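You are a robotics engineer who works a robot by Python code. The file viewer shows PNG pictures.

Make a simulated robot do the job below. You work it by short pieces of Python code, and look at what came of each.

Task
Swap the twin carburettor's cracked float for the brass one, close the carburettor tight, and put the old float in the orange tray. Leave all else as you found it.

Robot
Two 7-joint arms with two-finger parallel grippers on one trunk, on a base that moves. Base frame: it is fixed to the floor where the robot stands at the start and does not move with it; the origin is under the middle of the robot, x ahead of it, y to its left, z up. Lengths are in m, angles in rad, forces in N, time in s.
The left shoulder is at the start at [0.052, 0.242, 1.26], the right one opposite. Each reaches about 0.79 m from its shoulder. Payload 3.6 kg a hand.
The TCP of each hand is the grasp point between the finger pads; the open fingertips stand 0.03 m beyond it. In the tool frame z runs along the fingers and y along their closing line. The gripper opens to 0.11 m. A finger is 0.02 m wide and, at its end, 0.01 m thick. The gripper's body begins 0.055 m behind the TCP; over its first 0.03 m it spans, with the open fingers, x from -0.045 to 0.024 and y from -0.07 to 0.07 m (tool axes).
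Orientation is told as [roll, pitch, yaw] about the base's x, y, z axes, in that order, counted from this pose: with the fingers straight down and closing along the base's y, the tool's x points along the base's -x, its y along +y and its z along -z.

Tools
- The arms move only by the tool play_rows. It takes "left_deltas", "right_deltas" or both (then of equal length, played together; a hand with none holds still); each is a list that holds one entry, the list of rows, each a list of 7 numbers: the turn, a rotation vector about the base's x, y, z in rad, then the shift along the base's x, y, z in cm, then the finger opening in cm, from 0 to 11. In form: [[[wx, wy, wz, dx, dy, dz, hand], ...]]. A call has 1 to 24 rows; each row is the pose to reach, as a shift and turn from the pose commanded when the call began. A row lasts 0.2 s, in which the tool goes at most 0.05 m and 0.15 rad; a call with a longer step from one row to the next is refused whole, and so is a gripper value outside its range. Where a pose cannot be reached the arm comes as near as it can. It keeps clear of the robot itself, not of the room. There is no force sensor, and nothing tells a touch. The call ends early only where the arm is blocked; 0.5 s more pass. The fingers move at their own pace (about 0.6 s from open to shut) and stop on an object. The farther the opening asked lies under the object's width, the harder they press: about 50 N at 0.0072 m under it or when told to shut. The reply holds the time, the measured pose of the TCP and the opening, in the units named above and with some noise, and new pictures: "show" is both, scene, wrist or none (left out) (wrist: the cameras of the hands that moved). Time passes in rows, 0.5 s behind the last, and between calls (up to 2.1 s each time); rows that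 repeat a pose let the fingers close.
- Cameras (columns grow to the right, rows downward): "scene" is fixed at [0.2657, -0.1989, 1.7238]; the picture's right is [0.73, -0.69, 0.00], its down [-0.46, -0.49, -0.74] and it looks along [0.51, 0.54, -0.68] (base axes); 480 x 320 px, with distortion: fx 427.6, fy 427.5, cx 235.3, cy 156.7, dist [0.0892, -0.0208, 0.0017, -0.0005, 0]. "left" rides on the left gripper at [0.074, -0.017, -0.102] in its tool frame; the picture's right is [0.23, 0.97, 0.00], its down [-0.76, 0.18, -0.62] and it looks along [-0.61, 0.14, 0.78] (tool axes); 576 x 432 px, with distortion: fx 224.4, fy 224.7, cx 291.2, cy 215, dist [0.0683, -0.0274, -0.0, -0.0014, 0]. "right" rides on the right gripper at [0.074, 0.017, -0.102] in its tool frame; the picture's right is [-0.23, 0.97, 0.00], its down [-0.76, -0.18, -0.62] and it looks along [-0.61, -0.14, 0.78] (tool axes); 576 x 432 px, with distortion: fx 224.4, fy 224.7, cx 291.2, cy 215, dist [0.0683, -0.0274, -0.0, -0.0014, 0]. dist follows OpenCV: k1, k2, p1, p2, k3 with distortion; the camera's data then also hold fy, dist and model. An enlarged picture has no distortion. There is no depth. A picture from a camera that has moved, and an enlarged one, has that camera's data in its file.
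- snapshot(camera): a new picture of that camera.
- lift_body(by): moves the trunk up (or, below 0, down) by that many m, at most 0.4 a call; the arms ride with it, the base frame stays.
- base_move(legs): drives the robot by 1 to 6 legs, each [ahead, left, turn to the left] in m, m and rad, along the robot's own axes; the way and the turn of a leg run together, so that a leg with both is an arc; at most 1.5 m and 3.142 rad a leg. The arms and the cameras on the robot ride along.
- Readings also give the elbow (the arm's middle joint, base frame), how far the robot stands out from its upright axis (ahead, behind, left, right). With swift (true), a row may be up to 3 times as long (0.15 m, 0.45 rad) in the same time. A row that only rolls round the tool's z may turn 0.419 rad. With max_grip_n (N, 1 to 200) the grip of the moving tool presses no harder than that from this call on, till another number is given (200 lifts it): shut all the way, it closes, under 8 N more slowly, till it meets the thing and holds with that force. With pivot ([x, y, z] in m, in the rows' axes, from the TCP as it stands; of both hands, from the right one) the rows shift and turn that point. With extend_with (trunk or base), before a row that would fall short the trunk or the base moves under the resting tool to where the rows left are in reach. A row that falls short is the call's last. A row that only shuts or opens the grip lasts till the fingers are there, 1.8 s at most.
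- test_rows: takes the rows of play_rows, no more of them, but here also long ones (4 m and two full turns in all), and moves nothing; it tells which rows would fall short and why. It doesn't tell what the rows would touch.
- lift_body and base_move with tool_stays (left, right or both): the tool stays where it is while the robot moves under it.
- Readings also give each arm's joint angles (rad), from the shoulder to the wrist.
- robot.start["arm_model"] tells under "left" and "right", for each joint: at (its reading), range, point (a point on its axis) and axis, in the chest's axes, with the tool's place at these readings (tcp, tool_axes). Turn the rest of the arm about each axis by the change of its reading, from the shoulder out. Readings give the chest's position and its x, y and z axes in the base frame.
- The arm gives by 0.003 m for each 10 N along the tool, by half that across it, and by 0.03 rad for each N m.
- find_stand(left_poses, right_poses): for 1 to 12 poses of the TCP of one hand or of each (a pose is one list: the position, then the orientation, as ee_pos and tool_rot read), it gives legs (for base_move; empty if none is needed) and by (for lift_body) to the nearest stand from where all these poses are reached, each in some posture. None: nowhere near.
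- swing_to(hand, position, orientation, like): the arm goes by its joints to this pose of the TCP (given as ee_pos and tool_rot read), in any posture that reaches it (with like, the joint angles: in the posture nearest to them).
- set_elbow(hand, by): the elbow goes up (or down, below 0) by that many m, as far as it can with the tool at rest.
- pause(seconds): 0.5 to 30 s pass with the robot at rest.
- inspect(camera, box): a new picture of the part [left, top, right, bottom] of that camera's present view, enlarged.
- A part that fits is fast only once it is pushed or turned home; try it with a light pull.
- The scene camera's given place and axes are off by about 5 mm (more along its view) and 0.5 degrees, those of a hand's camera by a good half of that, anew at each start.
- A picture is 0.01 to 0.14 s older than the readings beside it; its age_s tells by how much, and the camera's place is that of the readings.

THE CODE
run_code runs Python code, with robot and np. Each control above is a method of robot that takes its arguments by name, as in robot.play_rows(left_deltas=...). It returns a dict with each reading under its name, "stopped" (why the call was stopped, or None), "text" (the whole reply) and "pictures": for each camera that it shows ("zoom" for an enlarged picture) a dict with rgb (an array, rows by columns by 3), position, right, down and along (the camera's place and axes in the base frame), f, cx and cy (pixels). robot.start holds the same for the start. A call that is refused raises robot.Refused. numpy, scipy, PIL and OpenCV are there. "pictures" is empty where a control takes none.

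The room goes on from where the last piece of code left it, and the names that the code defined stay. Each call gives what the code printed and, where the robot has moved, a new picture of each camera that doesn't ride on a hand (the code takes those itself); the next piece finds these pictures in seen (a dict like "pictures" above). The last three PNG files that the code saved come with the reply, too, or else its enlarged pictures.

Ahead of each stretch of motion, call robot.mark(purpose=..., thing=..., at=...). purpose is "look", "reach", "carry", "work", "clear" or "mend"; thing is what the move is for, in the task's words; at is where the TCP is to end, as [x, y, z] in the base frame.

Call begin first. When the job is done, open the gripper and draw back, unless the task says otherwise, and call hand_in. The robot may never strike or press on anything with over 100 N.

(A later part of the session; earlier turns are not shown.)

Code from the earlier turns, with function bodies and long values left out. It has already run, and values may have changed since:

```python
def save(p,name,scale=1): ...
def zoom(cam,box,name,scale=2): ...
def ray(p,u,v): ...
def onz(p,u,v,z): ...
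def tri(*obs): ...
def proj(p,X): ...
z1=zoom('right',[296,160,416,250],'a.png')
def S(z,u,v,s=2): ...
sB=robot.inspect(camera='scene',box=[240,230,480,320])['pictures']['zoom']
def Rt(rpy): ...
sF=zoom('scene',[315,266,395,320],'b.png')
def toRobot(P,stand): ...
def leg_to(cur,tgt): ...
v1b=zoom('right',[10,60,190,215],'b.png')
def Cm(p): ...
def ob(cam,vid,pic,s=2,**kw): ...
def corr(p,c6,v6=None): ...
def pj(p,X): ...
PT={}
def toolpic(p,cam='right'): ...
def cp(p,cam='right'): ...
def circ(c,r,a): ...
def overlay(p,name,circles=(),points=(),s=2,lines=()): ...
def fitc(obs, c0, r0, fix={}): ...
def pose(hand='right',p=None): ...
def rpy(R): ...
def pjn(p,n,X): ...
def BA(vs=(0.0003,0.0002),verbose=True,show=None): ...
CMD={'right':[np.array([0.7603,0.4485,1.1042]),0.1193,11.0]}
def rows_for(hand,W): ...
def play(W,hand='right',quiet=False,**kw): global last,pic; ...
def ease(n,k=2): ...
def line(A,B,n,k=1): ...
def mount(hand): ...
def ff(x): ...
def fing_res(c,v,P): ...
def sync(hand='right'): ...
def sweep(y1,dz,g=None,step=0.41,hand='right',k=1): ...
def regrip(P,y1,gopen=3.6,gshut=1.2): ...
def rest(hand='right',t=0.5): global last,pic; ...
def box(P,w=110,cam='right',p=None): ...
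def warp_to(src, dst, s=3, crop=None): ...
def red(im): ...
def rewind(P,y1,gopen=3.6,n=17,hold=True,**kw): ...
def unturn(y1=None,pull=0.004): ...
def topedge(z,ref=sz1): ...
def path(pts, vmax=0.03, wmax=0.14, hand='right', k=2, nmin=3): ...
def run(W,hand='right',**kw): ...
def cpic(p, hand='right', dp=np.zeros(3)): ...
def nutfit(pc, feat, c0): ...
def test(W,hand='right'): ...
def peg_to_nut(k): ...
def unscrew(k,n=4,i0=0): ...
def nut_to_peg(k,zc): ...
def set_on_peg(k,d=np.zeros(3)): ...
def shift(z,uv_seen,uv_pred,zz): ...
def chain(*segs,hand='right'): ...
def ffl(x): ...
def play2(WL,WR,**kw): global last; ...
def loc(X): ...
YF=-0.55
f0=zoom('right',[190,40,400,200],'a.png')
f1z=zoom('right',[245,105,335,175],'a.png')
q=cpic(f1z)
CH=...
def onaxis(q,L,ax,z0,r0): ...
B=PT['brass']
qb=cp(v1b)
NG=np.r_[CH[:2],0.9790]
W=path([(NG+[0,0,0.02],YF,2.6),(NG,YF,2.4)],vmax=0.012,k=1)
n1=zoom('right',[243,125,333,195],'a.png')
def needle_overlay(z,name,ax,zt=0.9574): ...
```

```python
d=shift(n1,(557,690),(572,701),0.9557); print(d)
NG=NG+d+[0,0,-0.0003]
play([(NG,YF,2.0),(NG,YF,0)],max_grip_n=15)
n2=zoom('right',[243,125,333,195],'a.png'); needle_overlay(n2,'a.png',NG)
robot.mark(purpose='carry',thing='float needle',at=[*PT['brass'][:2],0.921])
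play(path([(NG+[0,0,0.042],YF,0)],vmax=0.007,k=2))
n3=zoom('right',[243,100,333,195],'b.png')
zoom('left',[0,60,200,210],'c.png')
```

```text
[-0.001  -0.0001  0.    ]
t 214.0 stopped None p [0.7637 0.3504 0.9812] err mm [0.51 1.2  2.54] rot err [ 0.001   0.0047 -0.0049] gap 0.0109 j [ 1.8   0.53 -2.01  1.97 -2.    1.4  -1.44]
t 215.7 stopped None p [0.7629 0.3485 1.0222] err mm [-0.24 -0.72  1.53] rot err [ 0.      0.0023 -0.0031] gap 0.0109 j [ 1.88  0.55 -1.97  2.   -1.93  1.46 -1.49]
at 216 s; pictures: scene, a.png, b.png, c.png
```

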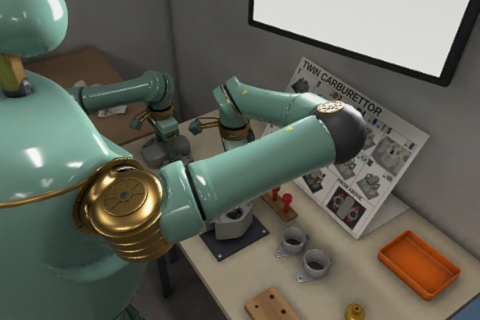

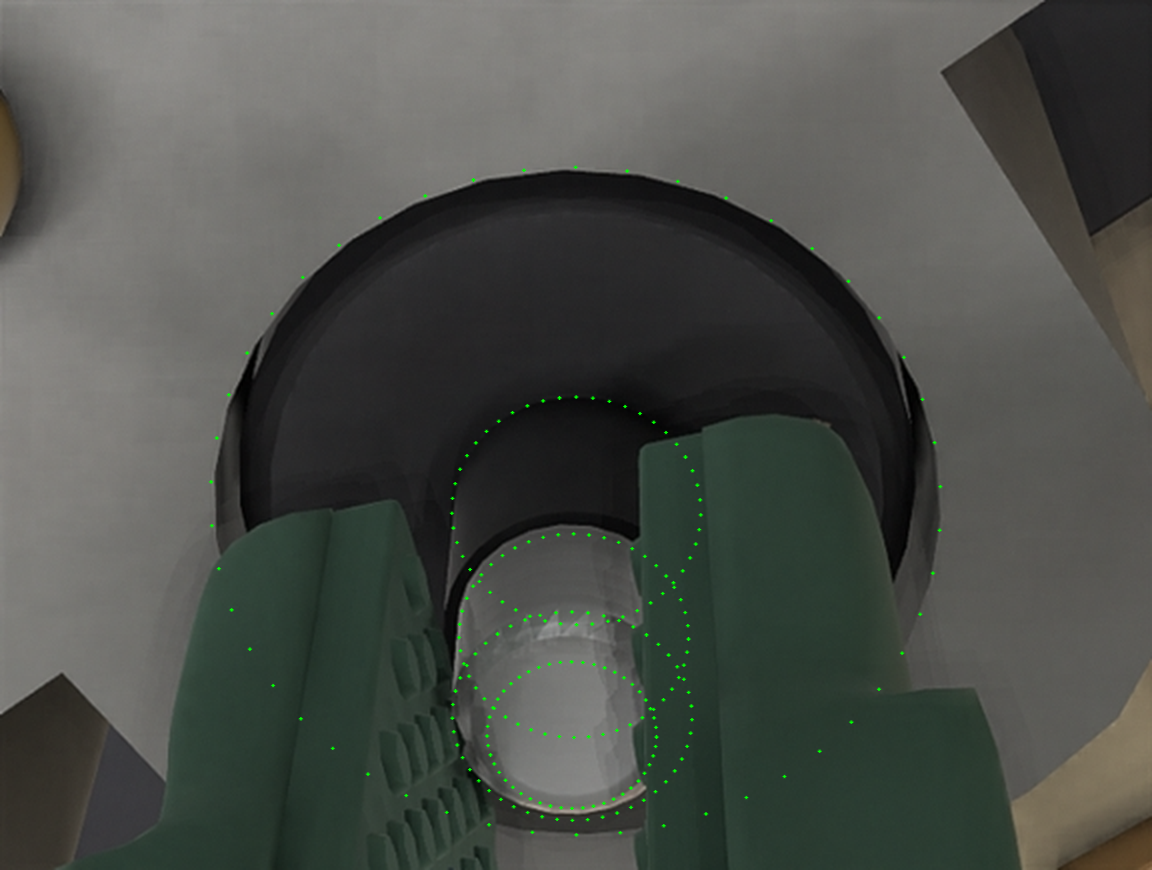

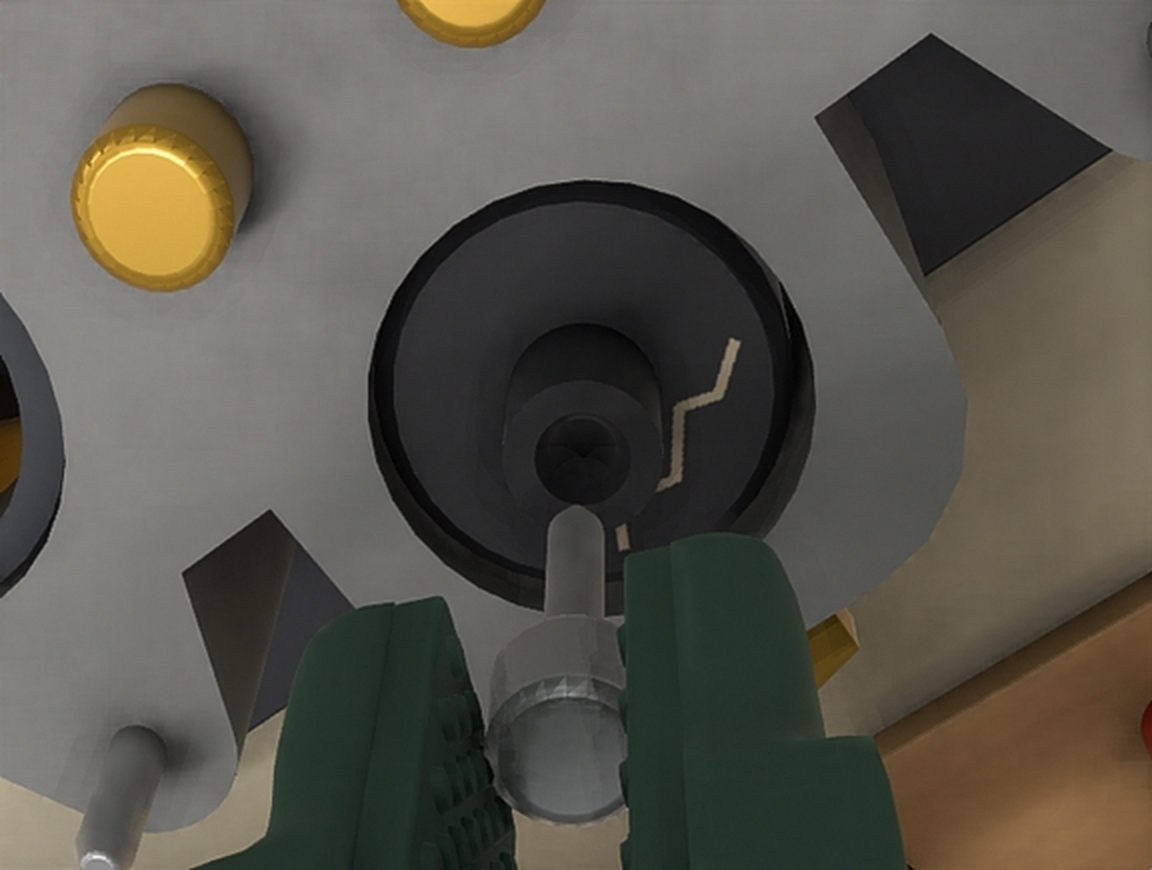

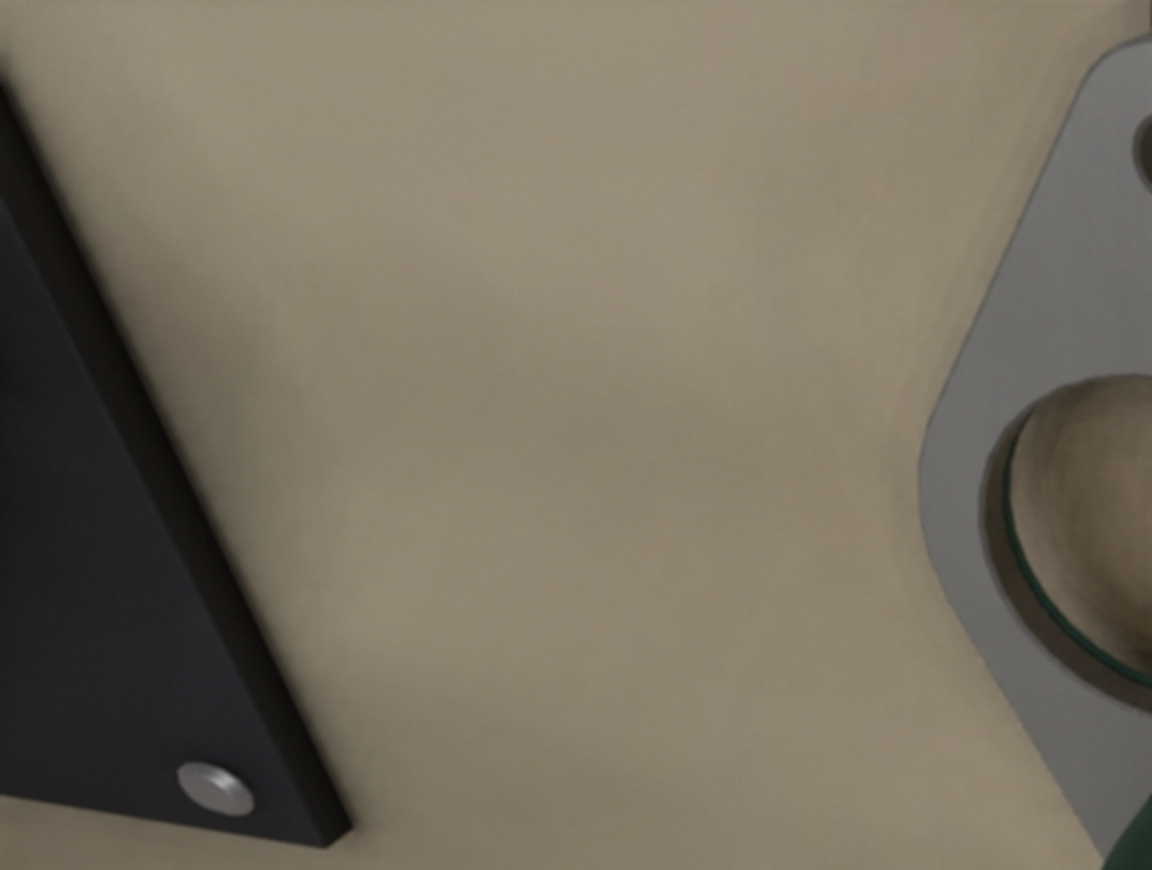

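```python
q=cpic(n3); c=CMD['right'][0]
print('tip',onaxis(q,[(577,506)],c,c[2]-0.06,0.0005) if False else [(dz,np.round(proj(q,c+[0,0,dz])[0]*2+.5)) for dz in (-0.055,-0.058,-0.061,-0.064)])
print('head bottom',onaxis(q,[(575,616),(520,632),(495,665),(620,628)],c,c[2]-0.031,0.006)[0][0]-c[2])
BR=np.r_[PT['brass'][:2],0.8886]
BG=BR+[0,0,NG[2]-0.9468]   # same TCP height over the stem as at the old float
HB=BG+[0,0,0.038]
YB=-0.9
W=path([(c+[0,-0.015,0.012],YF,0),(c+[0,-0.10,0.016],YF-0.08,0),(HB+[0,0.09,0.04],YB+0.06,0),(HB+[0,0.005,0.012],YB,0),(HB,YB,0)],vmax=0.036,k=2)
print(len(W),test(W+[(BG,YB,0)]))
run(W+[W[-1]])
n4=zoom('right',[243,100,333,195],'a.png')
zoom('scene',[315,266,395,320],'b.png')
```

```text
tip [(-0.055, array([577., 551.])), (-0.058, array([577., 534.])), (-0.061, array([578., 518.])), (-0.064, array([578., 503.]))]
head bottom -0.03199999999999992
12 every row is in reach
t 218.8 stopped None p [ 0.7555 -0.03    0.961 ] err mm [ 1.86 -0.38  2.51] rot err [-0.0008 -0.0013  0.0019] gap 0.0109 j [ 1.96  1.57 -2.21  1.88 -2.11  1.48 -2.22]
at 219 s; pictures: scene, a.png, b.png
```

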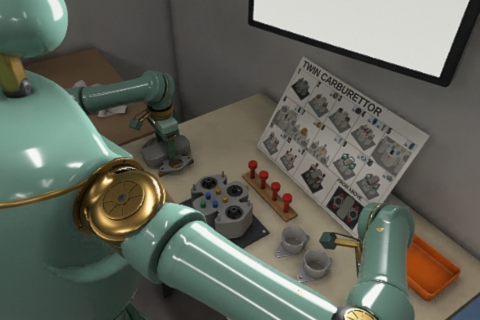

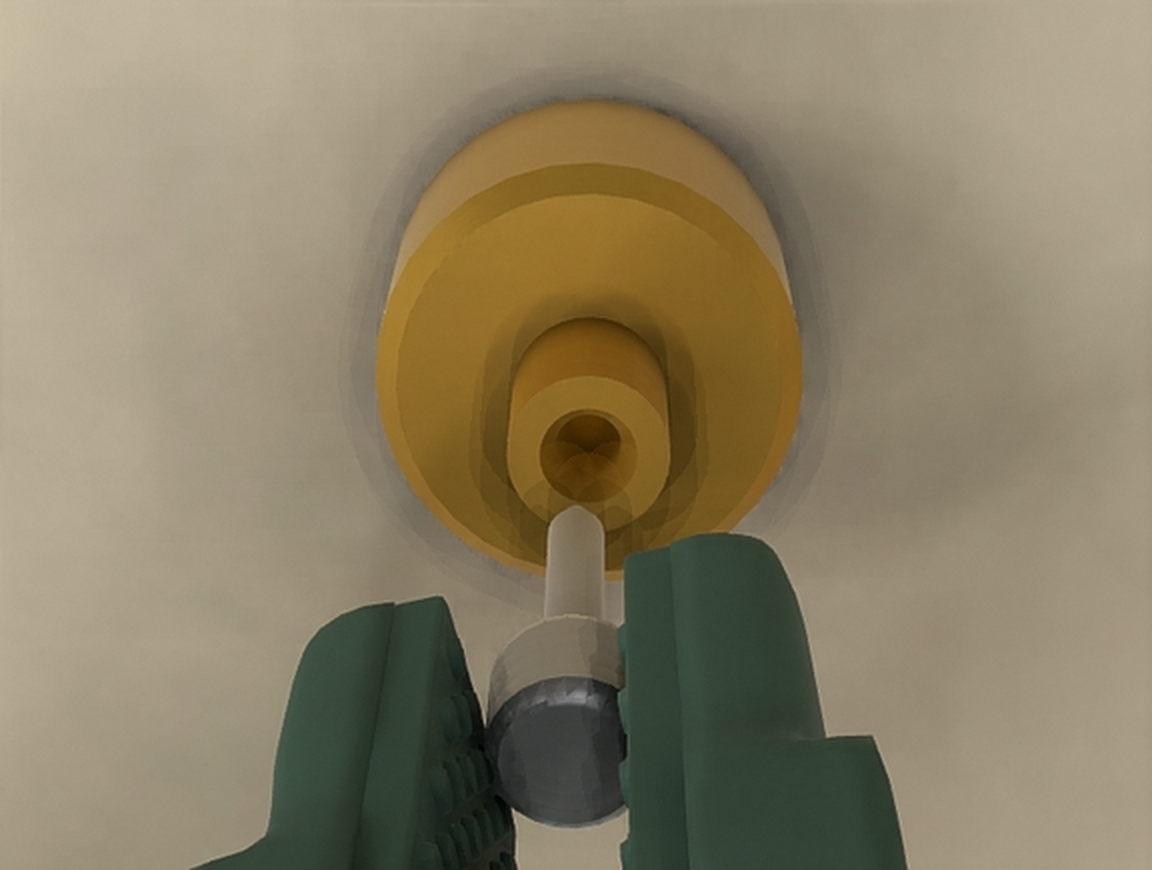

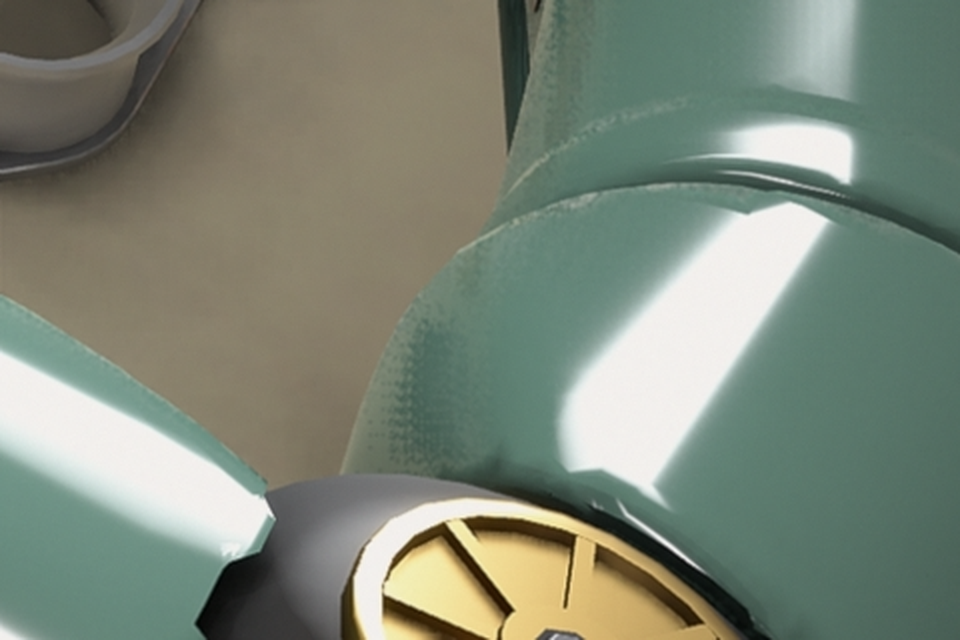

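```python
def axes(hand='right'):
    y=CMD[hand][1]; return np.array([np.cos(y),np.sin(y),0]),np.array([-np.sin(y),np.cos(y),0])
q=cpic(n4); c=CMD['right'][0]; f_,l_=axes()
for z in (0.8866,0.8886):
    x,res=fitc([(q,[(540,455),(637,455),(588,409),(588,502)])],[c[0],c[1],z],0.0043,fix={2:z}); print('hole',z,(x[:3]-c)@f_,(x[:3]-c)@l_,x[3])
    x2,res=fitc([(q,[(508,455),(669,455),(589,377),(532,400),(646,400)])],[c[0],c[1],z],0.007,fix={2:z}); print('stem',z,(x2[:3]-c)@f_,(x2[:3]-c)@l_,x2[3],res)
    x3,res=fitc([(q,[(377,370),(802,370),(592,163),(440,222),(742,222),(440,520),(742,520),(590,580)])],[c[0],c[1],z],0.019,fix={2:z-0.016}); print('shoulder',z,(x3[:3]-c)@f_,(x3[:3]-c)@l_,x3[3],res)
    x4,res=fitc([(q,[(596,100),(500,126),(690,126),(445,170),(745,172)])],[c[0],c[1],z],0.019,fix={2:z-0.0376,3:0.019}); print('base',z,(x4[:3]-c)@f_,(x4[:3]-c)@l_,x4[3],res)
t=onz(*S(q,577,510),c[2]-0.062); print('tip',(t-c)@f_,(t-c)@l_)
```

```text
hole 0.8866 -0.0005313282071235453 0.0009729119717694717 0.004146645359278097
stem 0.8866 -0.0005224170487772387 0.000992401363041573 0.006881161451937642 [ 0.02 -0.02  0.01 -0.04  0.02]
shoulder 0.8866 -0.0006297200012528737 0.001088604335225361 0.01945539495697125 [ 0.   -0.12 -0.1   0.    0.16  0.05  0.08 -0.07]
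base 0.8866 -0.0005279663919120733 0.0014395936669431707 0.019 [-0.02 -0.09 -0.04  0.12  0.09]
hole 0.8886 -0.0013449955748982547 0.0011752806951873438 0.004098396885612173
stem 0.8886 -0.0013361881152939995 0.001194543326031384 0.006801095389445229 [ 0.02 -0.02  0.01 -0.04  0.02]
shoulder 0.8886 -0.00137305012676407 0.001272508331979119 0.019248298313426736 [ 0.   -0.12 -0.1   0.    0.16  0.05  0.08 -0.07]
base 0.8886 -0.0009856208680060225 0.0015513946988125857 0.019 [ 0.01 -0.08 -0.03  0.08  0.05]
tip -0.0002967033795619275 -4.665608740545954e-06
at 219 s; pictures: none, as the robot has not moved
```

```python
BG=np.r_[(c-0.0005*f_+0.0011*l_)[:2],0.9203]
W=path([(np.r_[BG[:2],0.953],YB,0),(BG,YB,0)],vmax=0.007,k=1)
play(W+[W[-1]])
n5=zoom('right',[243,125,333,195],'a.png')
overlay(cpic(n5),'a.png',[(np.r_[BG[:2],z],r) for z,r in ((0.8886,0.007),(0.8746,0.007),(0.8726,0.0193))])
```

```text
t 220.3 stopped None p [ 0.7554 -0.0282  0.923 ] err mm [1.22 0.41 2.73] rot err [-0.0014 -0.0028 -0.0001] gap 0.0109 j [ 1.87  1.5  -2.26  1.83 -2.05  1.3  -2.13]
at 220 s; pictures: scene, a.png
```

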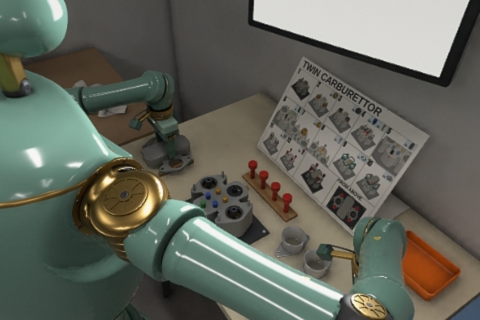

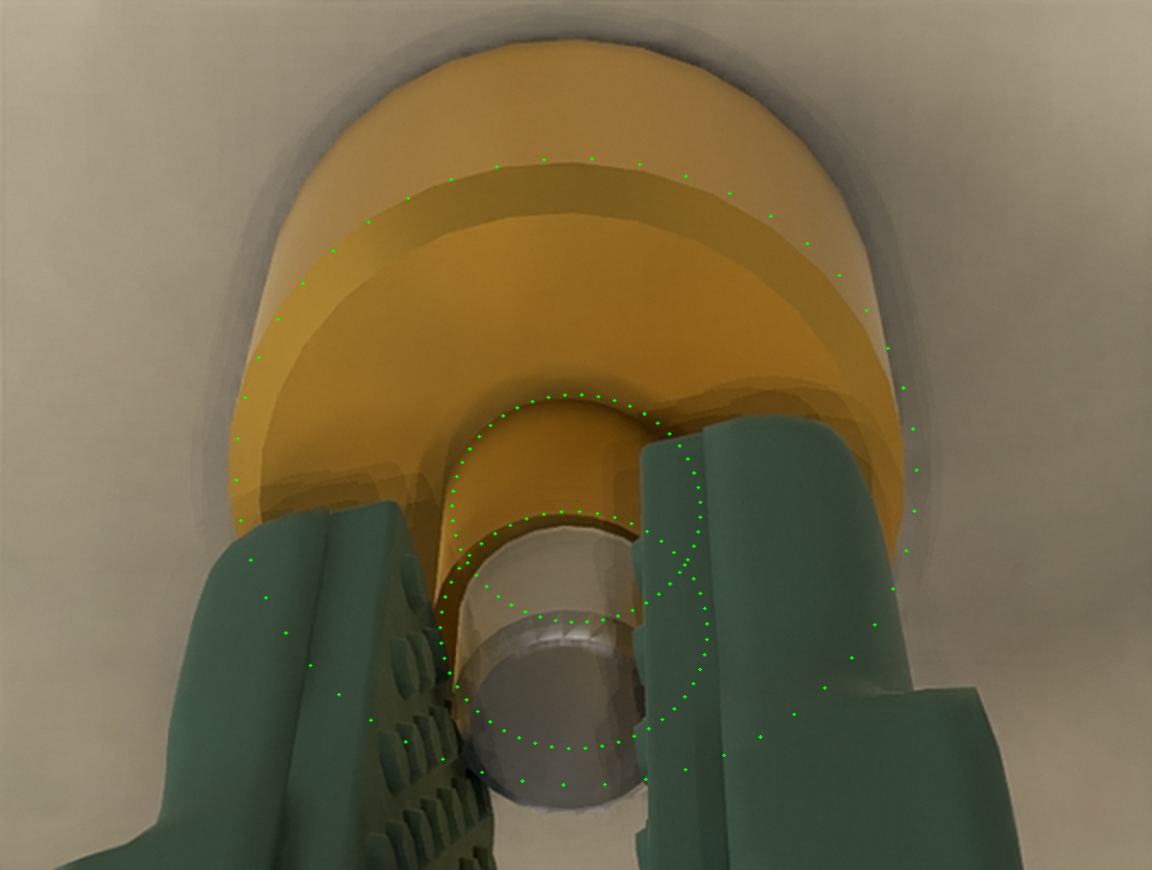

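```python
q=cp(sB,'scene')
TRAY=[onz(*S(q,*uv),0.876) for uv in ((563,358),(679,268),(888,432),(762,535))]; print(TRAY,np.mean(TRAY,0))
play([(BG,YB,2.4)],quiet=True)
OG=np.r_[NG[:2],0.9680]
robot.mark(purpose='reach',thing='cracked float',at=OG.tolist())
W=path([(BG+[0,0,0.022],YB,2.4),(BG+[0.002,0.07,0.075],YB+0.06,2.4),(OG+[0,-0.10,0.04],YF-0.08,2.4),(OG+[0,-0.006,0.026],YF,2.4),(OG+[0,0,0.006],YF,2.4)],vmax=0.036,k=2)+[(OG,YF,2.4)]
print(len(W),test(W)); run(W+[W[-1]])
o1=zoom('right',[243,125,333,195],'a.png')
def float_overlay(z,name,ax,zt=0.9468,rim=True):
    overlay(cpic(z),name,[(np.r_[ax[:2],zt+dz],r) for dz,r in ((0,0.007),(0,0.0042),(-0.0137,0.007),(-0.0137,0.0174))]+([(np.r_[ax[:2],0.935],0.0203)] if rim else []))
float_overlay(o1,'a.png',OG)
zoom('scene',[315,266,395,320],'b.png')
```

```text
[array([0.9165, 0.0204, 0.876 ]), array([1.0228, 0.0093, 0.876 ]), array([ 1.005 , -0.1297,  0.876 ]), array([ 0.8967, -0.1139,  0.876 ])] [ 0.9602 -0.0535  0.876 ]
14 every row is in reach
t 224.0 stopped None p [0.7663 0.3505 0.9699] err mm [3.07 1.33 1.88] rot err [-0.0025 -0.0033 -0.0019] gap 0.0239 j [ 1.68  0.55 -1.9   1.95 -2.12  1.51 -1.49]
at 224 s; pictures: scene, a.png, b.png
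```

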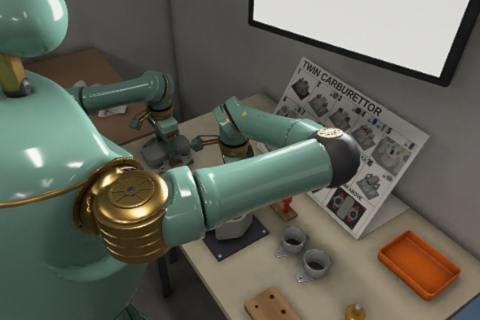

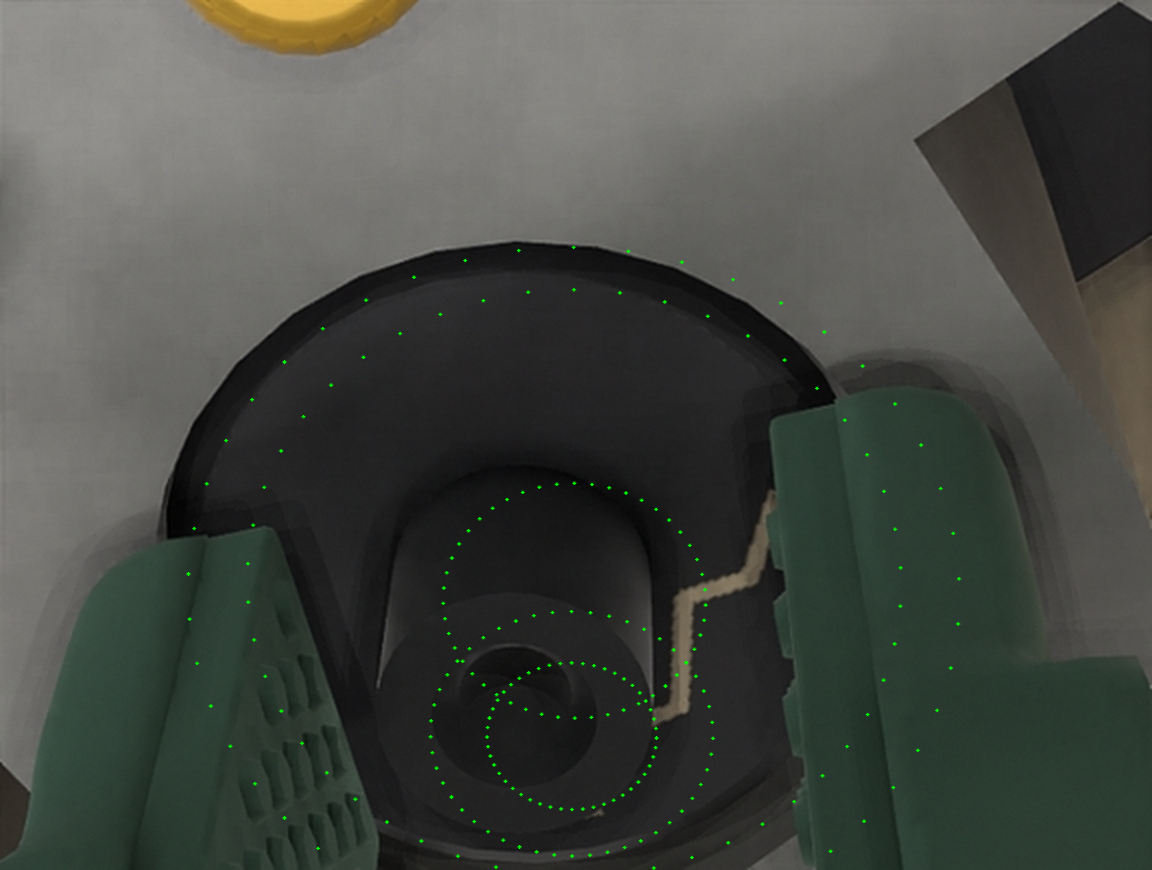

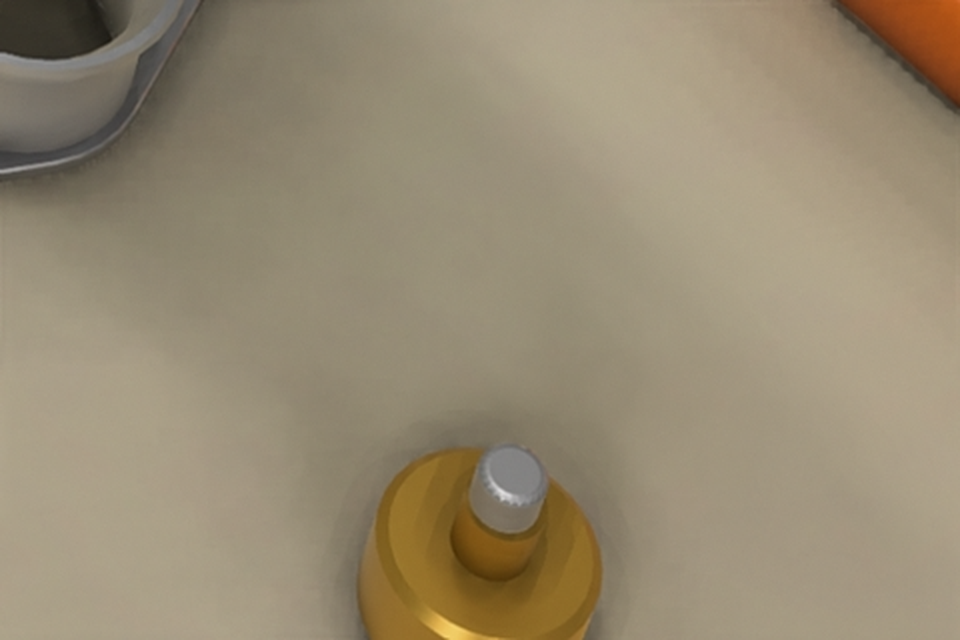

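```python
d=shift(o1,(517,722),(572,736),0.9468); print(d)
OG=OG+d
play([(OG,YF,2.2),(OG,YF,2.2),(OG,YF,0)],max_grip_n=18)
o2=zoom('right',[243,125,333,195],'a.png'); float_overlay(o2,'a.png',OG)
```

```text
[-0.0025 -0.0014  0.    ]
t 226.2 stopped None p [0.7627 0.3505 0.9692] err mm [1.97 2.67 1.16] rot err [ 0.0041 -0.003  -0.0021] gap 0.0131 j [ 1.67  0.56 -1.9   1.97 -2.13  1.5  -1.48]
at 226 s; pictures: scene, a.png
```

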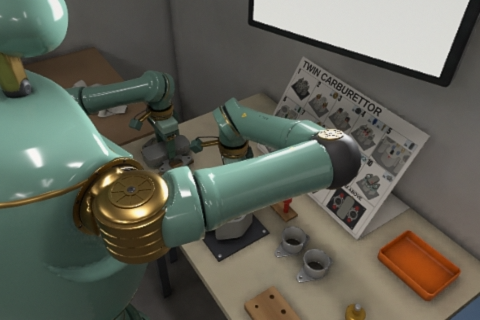

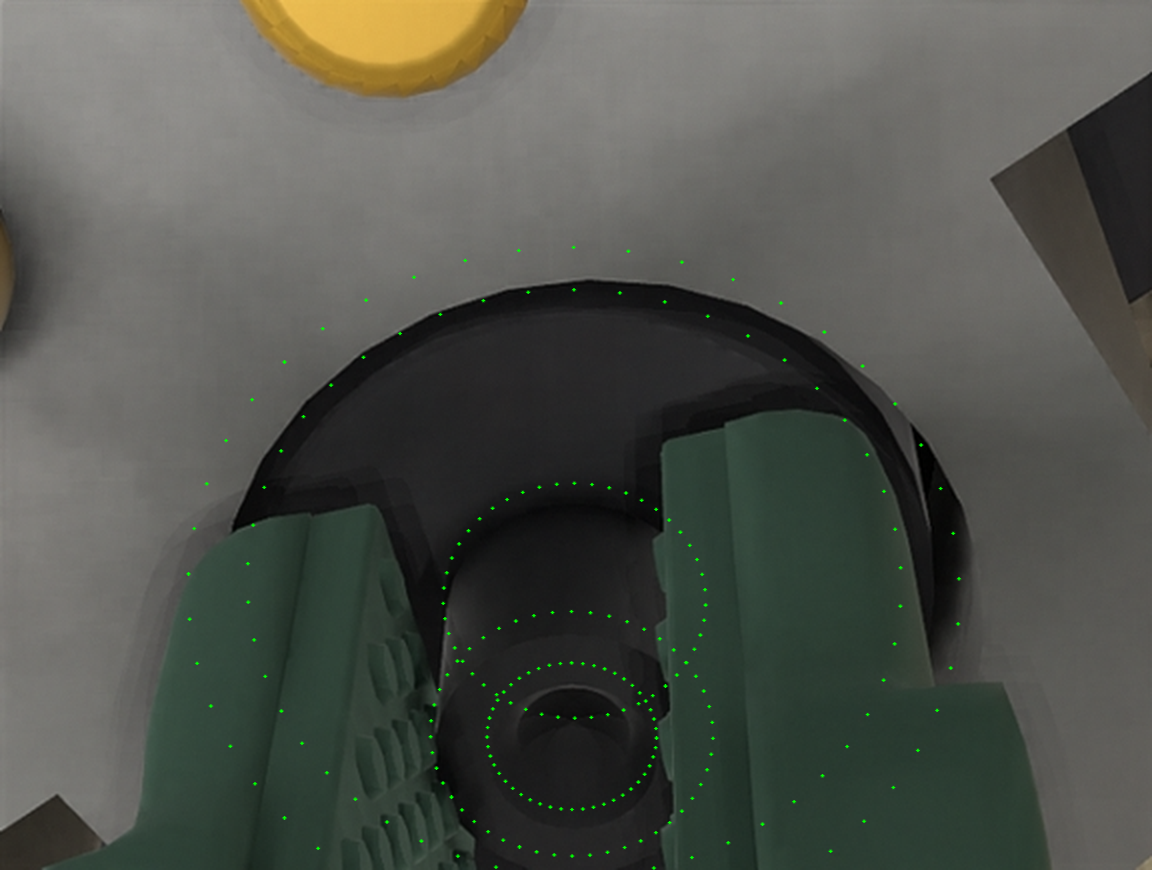

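```python
OLD=np.array([0.838,-0.040,0.9102])
robot.mark(purpose='carry',thing='cracked float',at=OLD.tolist())
W=chain(([(OG+[0,0,0.040],YF,0)],dict(vmax=0.009,k=1),1),
        ([(OG+[0,-0.004,0.058],YF,0),(OG+[0.012,-0.10,0.062],YF-0.08,0),(OLD+[-0.012,0.08,0.075],YB+0.06,0),(OLD+[0,0.003,0.03],YB,0),(OLD+[0,0,0.005],YB,0)],dict(vmax=0.036,k=1),0))
W+=[(OLD+[0,0,0.0015],YB,0),(OLD,YB,0),(OLD,YB,0)]
print(len(W),test(W)); run(W)
o3=zoom('right',[233,105,343,195],'a.png')
sIn=zoom('scene',[185,165,260,225],'b.png')
```

```text
20 every row is in reach
t 230.2 stopped None p [ 0.8392 -0.0402  0.9119] err mm [ 1.25 -0.22  1.71] rot err [-0.0005  0.      0.0016] gap 0.0131 j [ 1.64  1.25 -2.05  1.45 -1.86  1.26 -2.29]
at 230 s; pictures: scene, a.png, b.png
```

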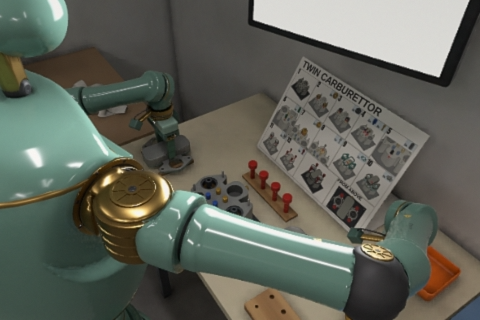

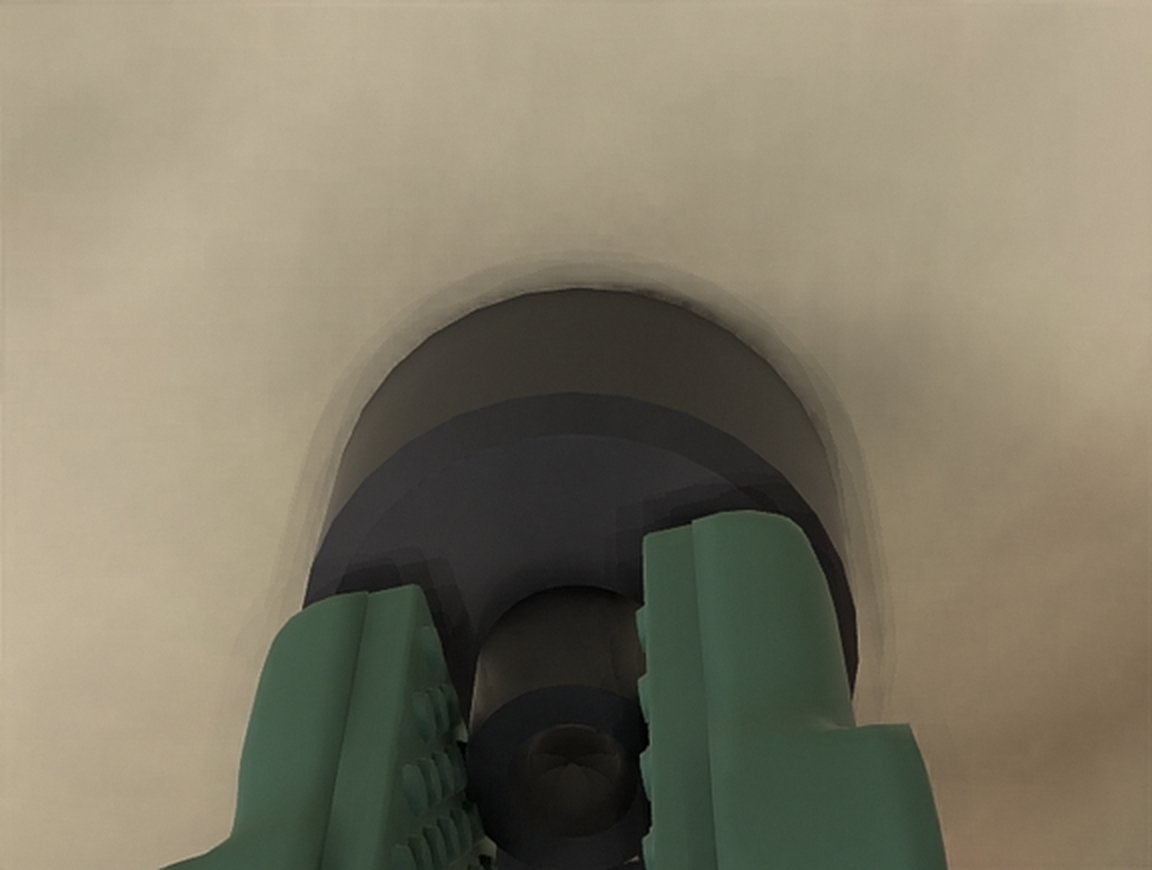

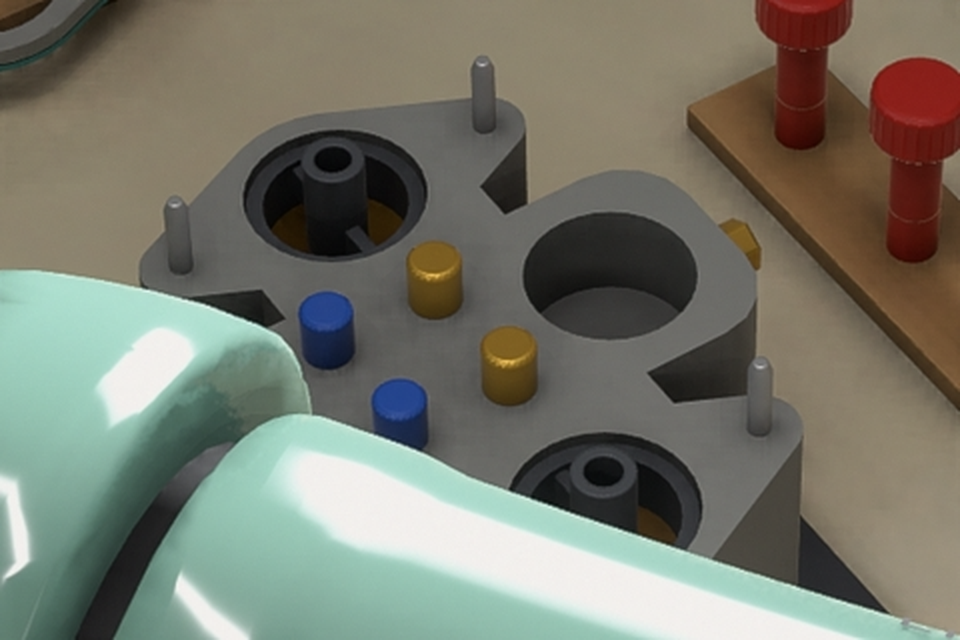

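```python
play([(OLD,YB,2.4)],quiet=True)
o4=robot.inspect(camera='right',box=[233,105,343,195])['pictures']['zoom']; o4=cpic(o4)
BGs=np.r_[BG[:2],0.9095]
robot.mark(purpose='reach',thing='brass float',at=BGs.tolist())
W=path([(OLD+[0,0,0.018],YB,2.4),(OLD+[-0.02,0.003,0.033],YB,2.4),(BGs+[0.012,-0.002,0.036],YB,2.4),(BGs+[0,0,0.022],YB,2.4),(BGs,YB,2.4)],vmax=0.018,k=1)
print(len(W),test(W)); run(W+[W[-1]])
b1=zoom('right',[233,115,343,205],'a.png')
def brass_overlay(z,name,ax,zt):
    overlay(cpic(z),name,[(np.r_[ax[:2],zt+dz],r) for dz,r in ((0.0089,0.006),(0,0.007),(-0.0137,0.007),(-0.0157,0.0193),(-0.0376,0.0187))])
brass_overlay(b1,'a.png',BGs,0.8886)
```

```text
8 every row is in reach
t 232.8 stopped None p [ 0.755  -0.0284  0.9104] err mm [0.79 0.2  0.86] rot err [-0.0003  0.0019  0.0041] gap 0.0239 j [ 1.66  1.49 -2.08  1.81 -2.05  1.27 -2.13]
at 233 s; pictures: scene, a.png
```

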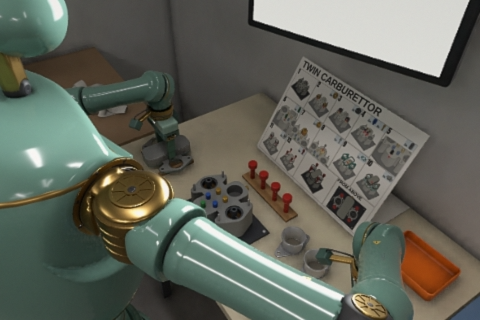

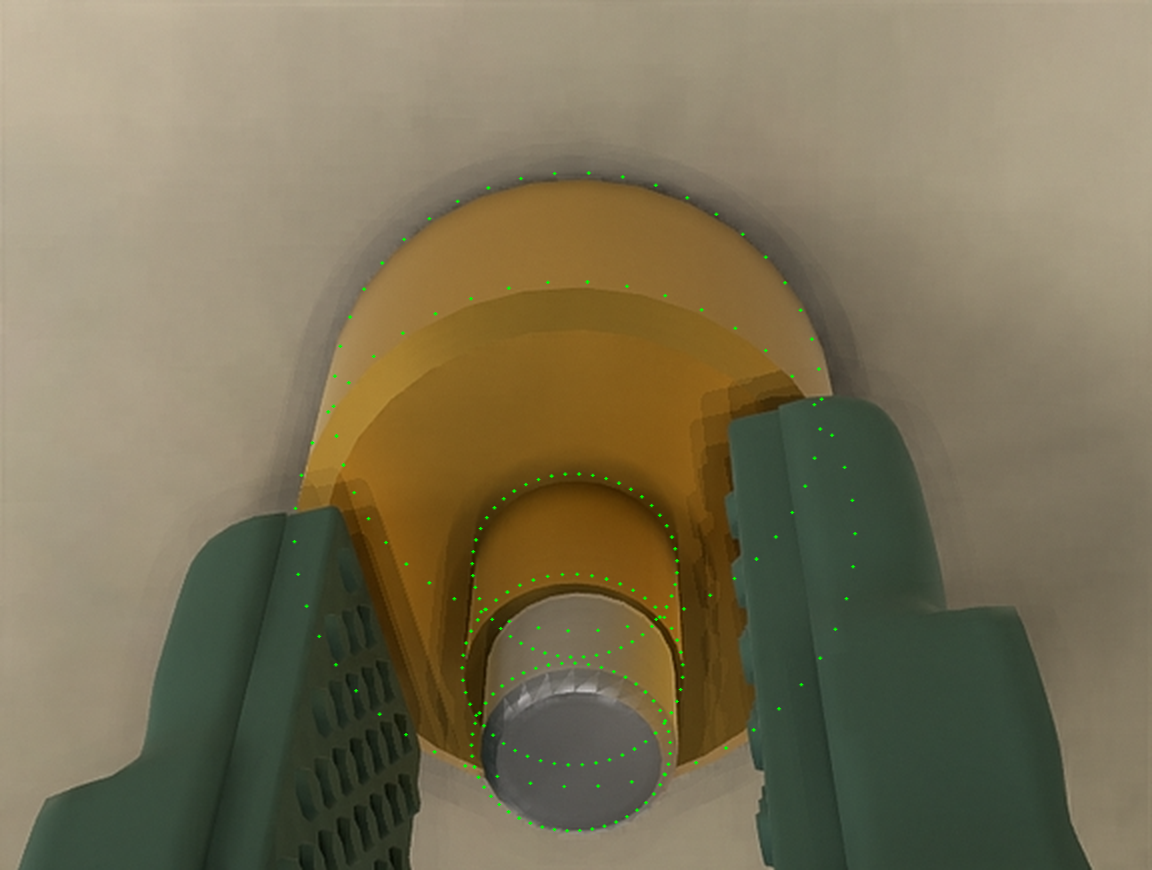

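```python
play([(BGs,YB,0)],max_grip_n=22)
b2=zoom('right',[233,115,343,205],'a.png'); brass_overlay(b2,'a.png',BGs,0.8886)
HC=np.array([0.7630,0.3489,1.007])
robot.mark(purpose='carry',thing='brass float',at=[*HC[:2],0.968])
W=path([(BGs+[0,0,0.02],YB,0),(BGs+[0.001,0.05,0.085],YB+0.04,0),(HC+[-0.002,-0.12,0.024],YF-0.1,0),(HC+[0,-0.02,0.022],YF,0),(HC+[0,-0.001,0.008],YF,0),(HC,YF,0)],vmax=0.034,k=2)
print(len(W),test(W)); run(W+[W[-1]]); rest()
b3=zoom('right',[223,85,353,195],'b.png')
```

```text
t 233.9 stopped None p [ 0.7547 -0.0281  0.9103] err mm [0.43 0.41 0.8 ] rot err [-0.0015  0.0031  0.0041] gap 0.013 j [ 1.66  1.49 -2.08  1.81 -2.05  1.27 -2.13]
14 every row is in reach
t 237.1 stopped None p [0.7624 0.3491 1.0082] err mm [-0.55  0.16  1.15] rot err [0.0019 0.0015 0.0014] gap 0.013 j [ 1.74  0.58 -1.84  2.   -2.08  1.59 -1.53]
t 237.6 p [0.7625 0.349  1.0086] err mm [-0.51  0.06  1.57] rot err [0.0022 0.0012 0.0015] gap 0.013
at 238 s; pictures: scene, a.png, b.png
```

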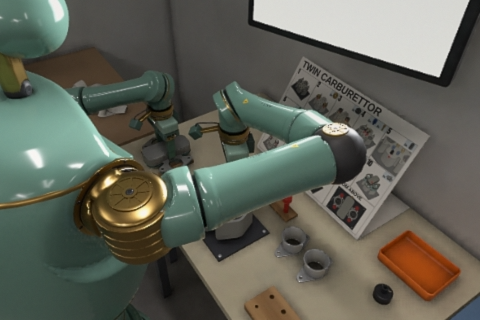

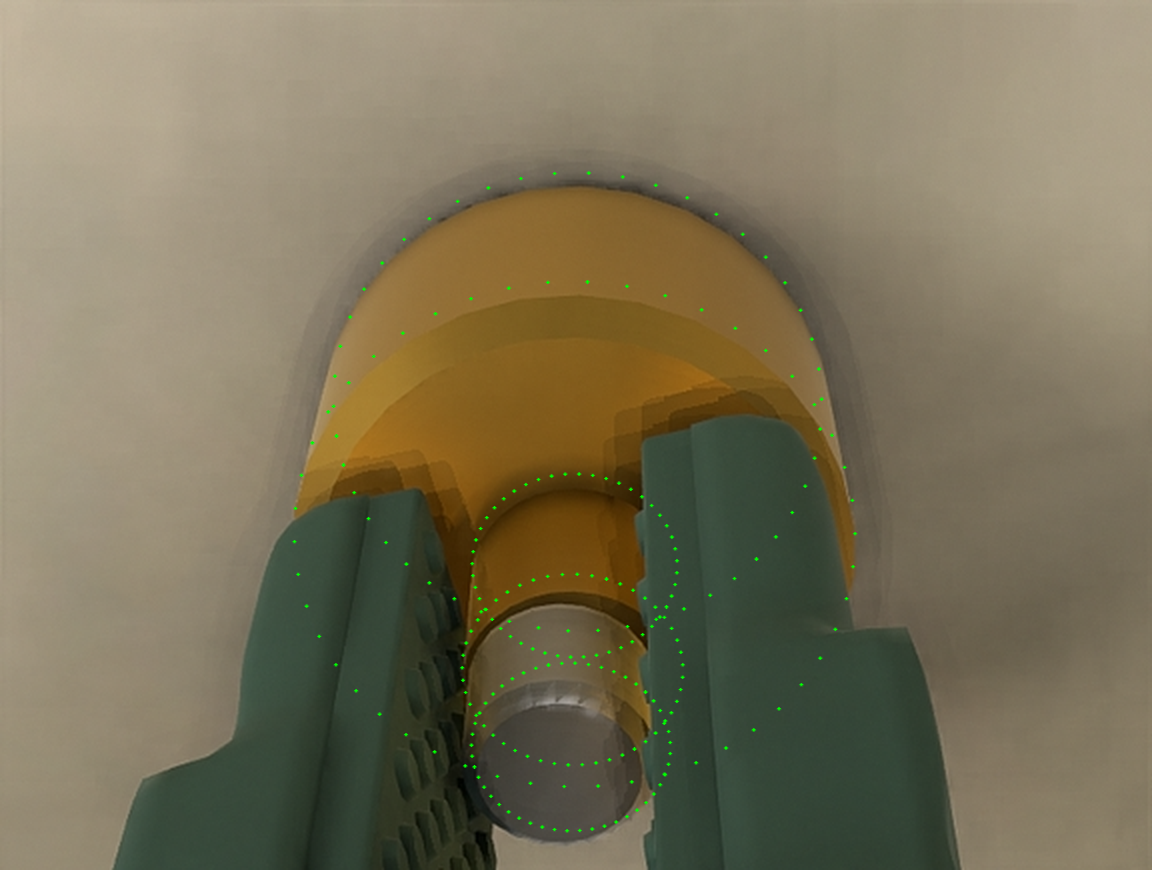

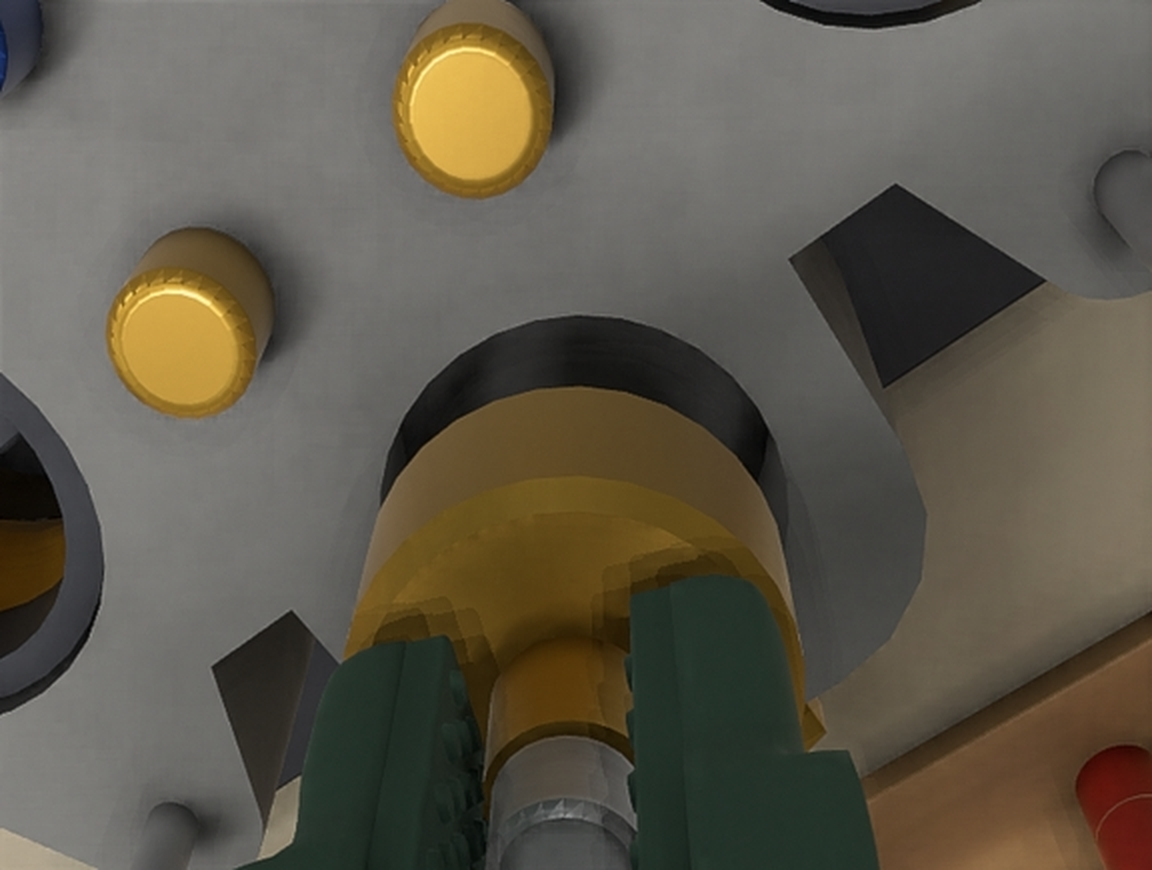

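```python
q=cpic(b3); c=CMD['right'][0]; f_,l_=axes()
rimpts=[(583,315),(497,334),(430,383),(390,447),(672,334),(738,385),(777,447)]
for z in (0.935,0.934):
    x,res=fitc([(q,rimpts)],[c[0],c[1],z],0.0203,fix={2:z,3:0.0203}); print('rim',z,(x[:3]-c)@f_,(x[:3]-c)@l_,res)
    if z==0.935: RIM=x
sh=[(578,477),(490,495),(410,550),(362,618),(665,495),(745,552)]
for dz in (-0.0365,-0.0355):
    x,res=fitc([(q,sh)],[c[0],c[1],c[2]+dz],0.0193,fix={2:c[2]+dz,3:0.0193}); print('shoulder',dz,(x[:3]-c)@f_,(x[:3]-c)@l_,res)
bs=[(580,386),(497,404),(430,446),(385,497),(665,404),(735,450),(770,505)]
for dz in (-0.0585,-0.0575):
    x,res=fitc([(q,bs)],[c[0],c[1],c[2]+dz],0.0187,fix={2:c[2]+dz}); print('base',dz,(x[:3]-c)@f_,(x[:3]-c)@l_,x[3],res)
print('studs',loc(onz(*S(q,1130,151),0.935)))
```

```text
rim 0.935 0.0009399969234019503 0.0004108363061175785 [ 0.07 -0.01 -0.09  0.01  0.1  -0.12 -0.02]
rim 0.934 0.0012094088186505303 0.0003406635960283974 [ 0.04 -0.03 -0.07  0.07  0.08 -0.1   0.04]
shoulder -0.0365 0.0013178703873044705 5.24721370287007e-05 [ 0.3   0.08 -0.26 -0.07  0.11 -0.36]
shoulder -0.0355 0.0009616945904347367 0.0001804826903972584 [ 0.32  0.1  -0.26 -0.11  0.11 -0.41]
base -0.0585 0.0022776617413891764 -0.00035431379252666634 0.019893653233425738 [ 0.11 -0.17 -0.21  0.21  0.08  0.15 -0.17]
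base -0.0575 0.0018187067464617585 -0.0002362000180602283 0.019768131045409393 [ 0.11 -0.17 -0.21  0.21  0.08  0.14 -0.17]
studs [ 38.7  58.8 935. ]
at 238 s; pictures: none, as the robot has not moved
```

```python
FH=np.r_[(c-0.0002*f_+0.0004*l_)[:2],0.9662]
p,e=play(path([(np.r_[FH[:2],1.002],YF,0),(np.r_[FH[:2],0.9875],YF,0)],vmax=0.007,k=1))
if p[2]-0.9875<0.0038:
    play(path([(FH,YF,0)],vmax=0.006,k=1)+[(FH,YF,0)])
b4=zoom('right',[233,115,343,205],'a.png')
overlay(cpic(b4),'a.png',[(np.r_[FH[:2],0.935],0.0203)])
```

```text
t 238.6 stopped None p [0.7635 0.3498 0.9882] err mm [0.5  0.45 0.68] rot err [ 0.0018  0.0026 -0.0006] gap 0.013 j [ 1.7   0.58 -1.86  1.98 -2.11  1.56 -1.52]
t 239.8 stopped None p [0.7642 0.3491 0.9676] err mm [ 1.16 -0.25  1.4 ] rot err [ 0.0001  0.0027 -0.0014] gap 0.013 j [ 1.66  0.56 -1.88  1.96 -2.14  1.52 -1.5 ]
at 240 s; pictures: scene, a.png
```

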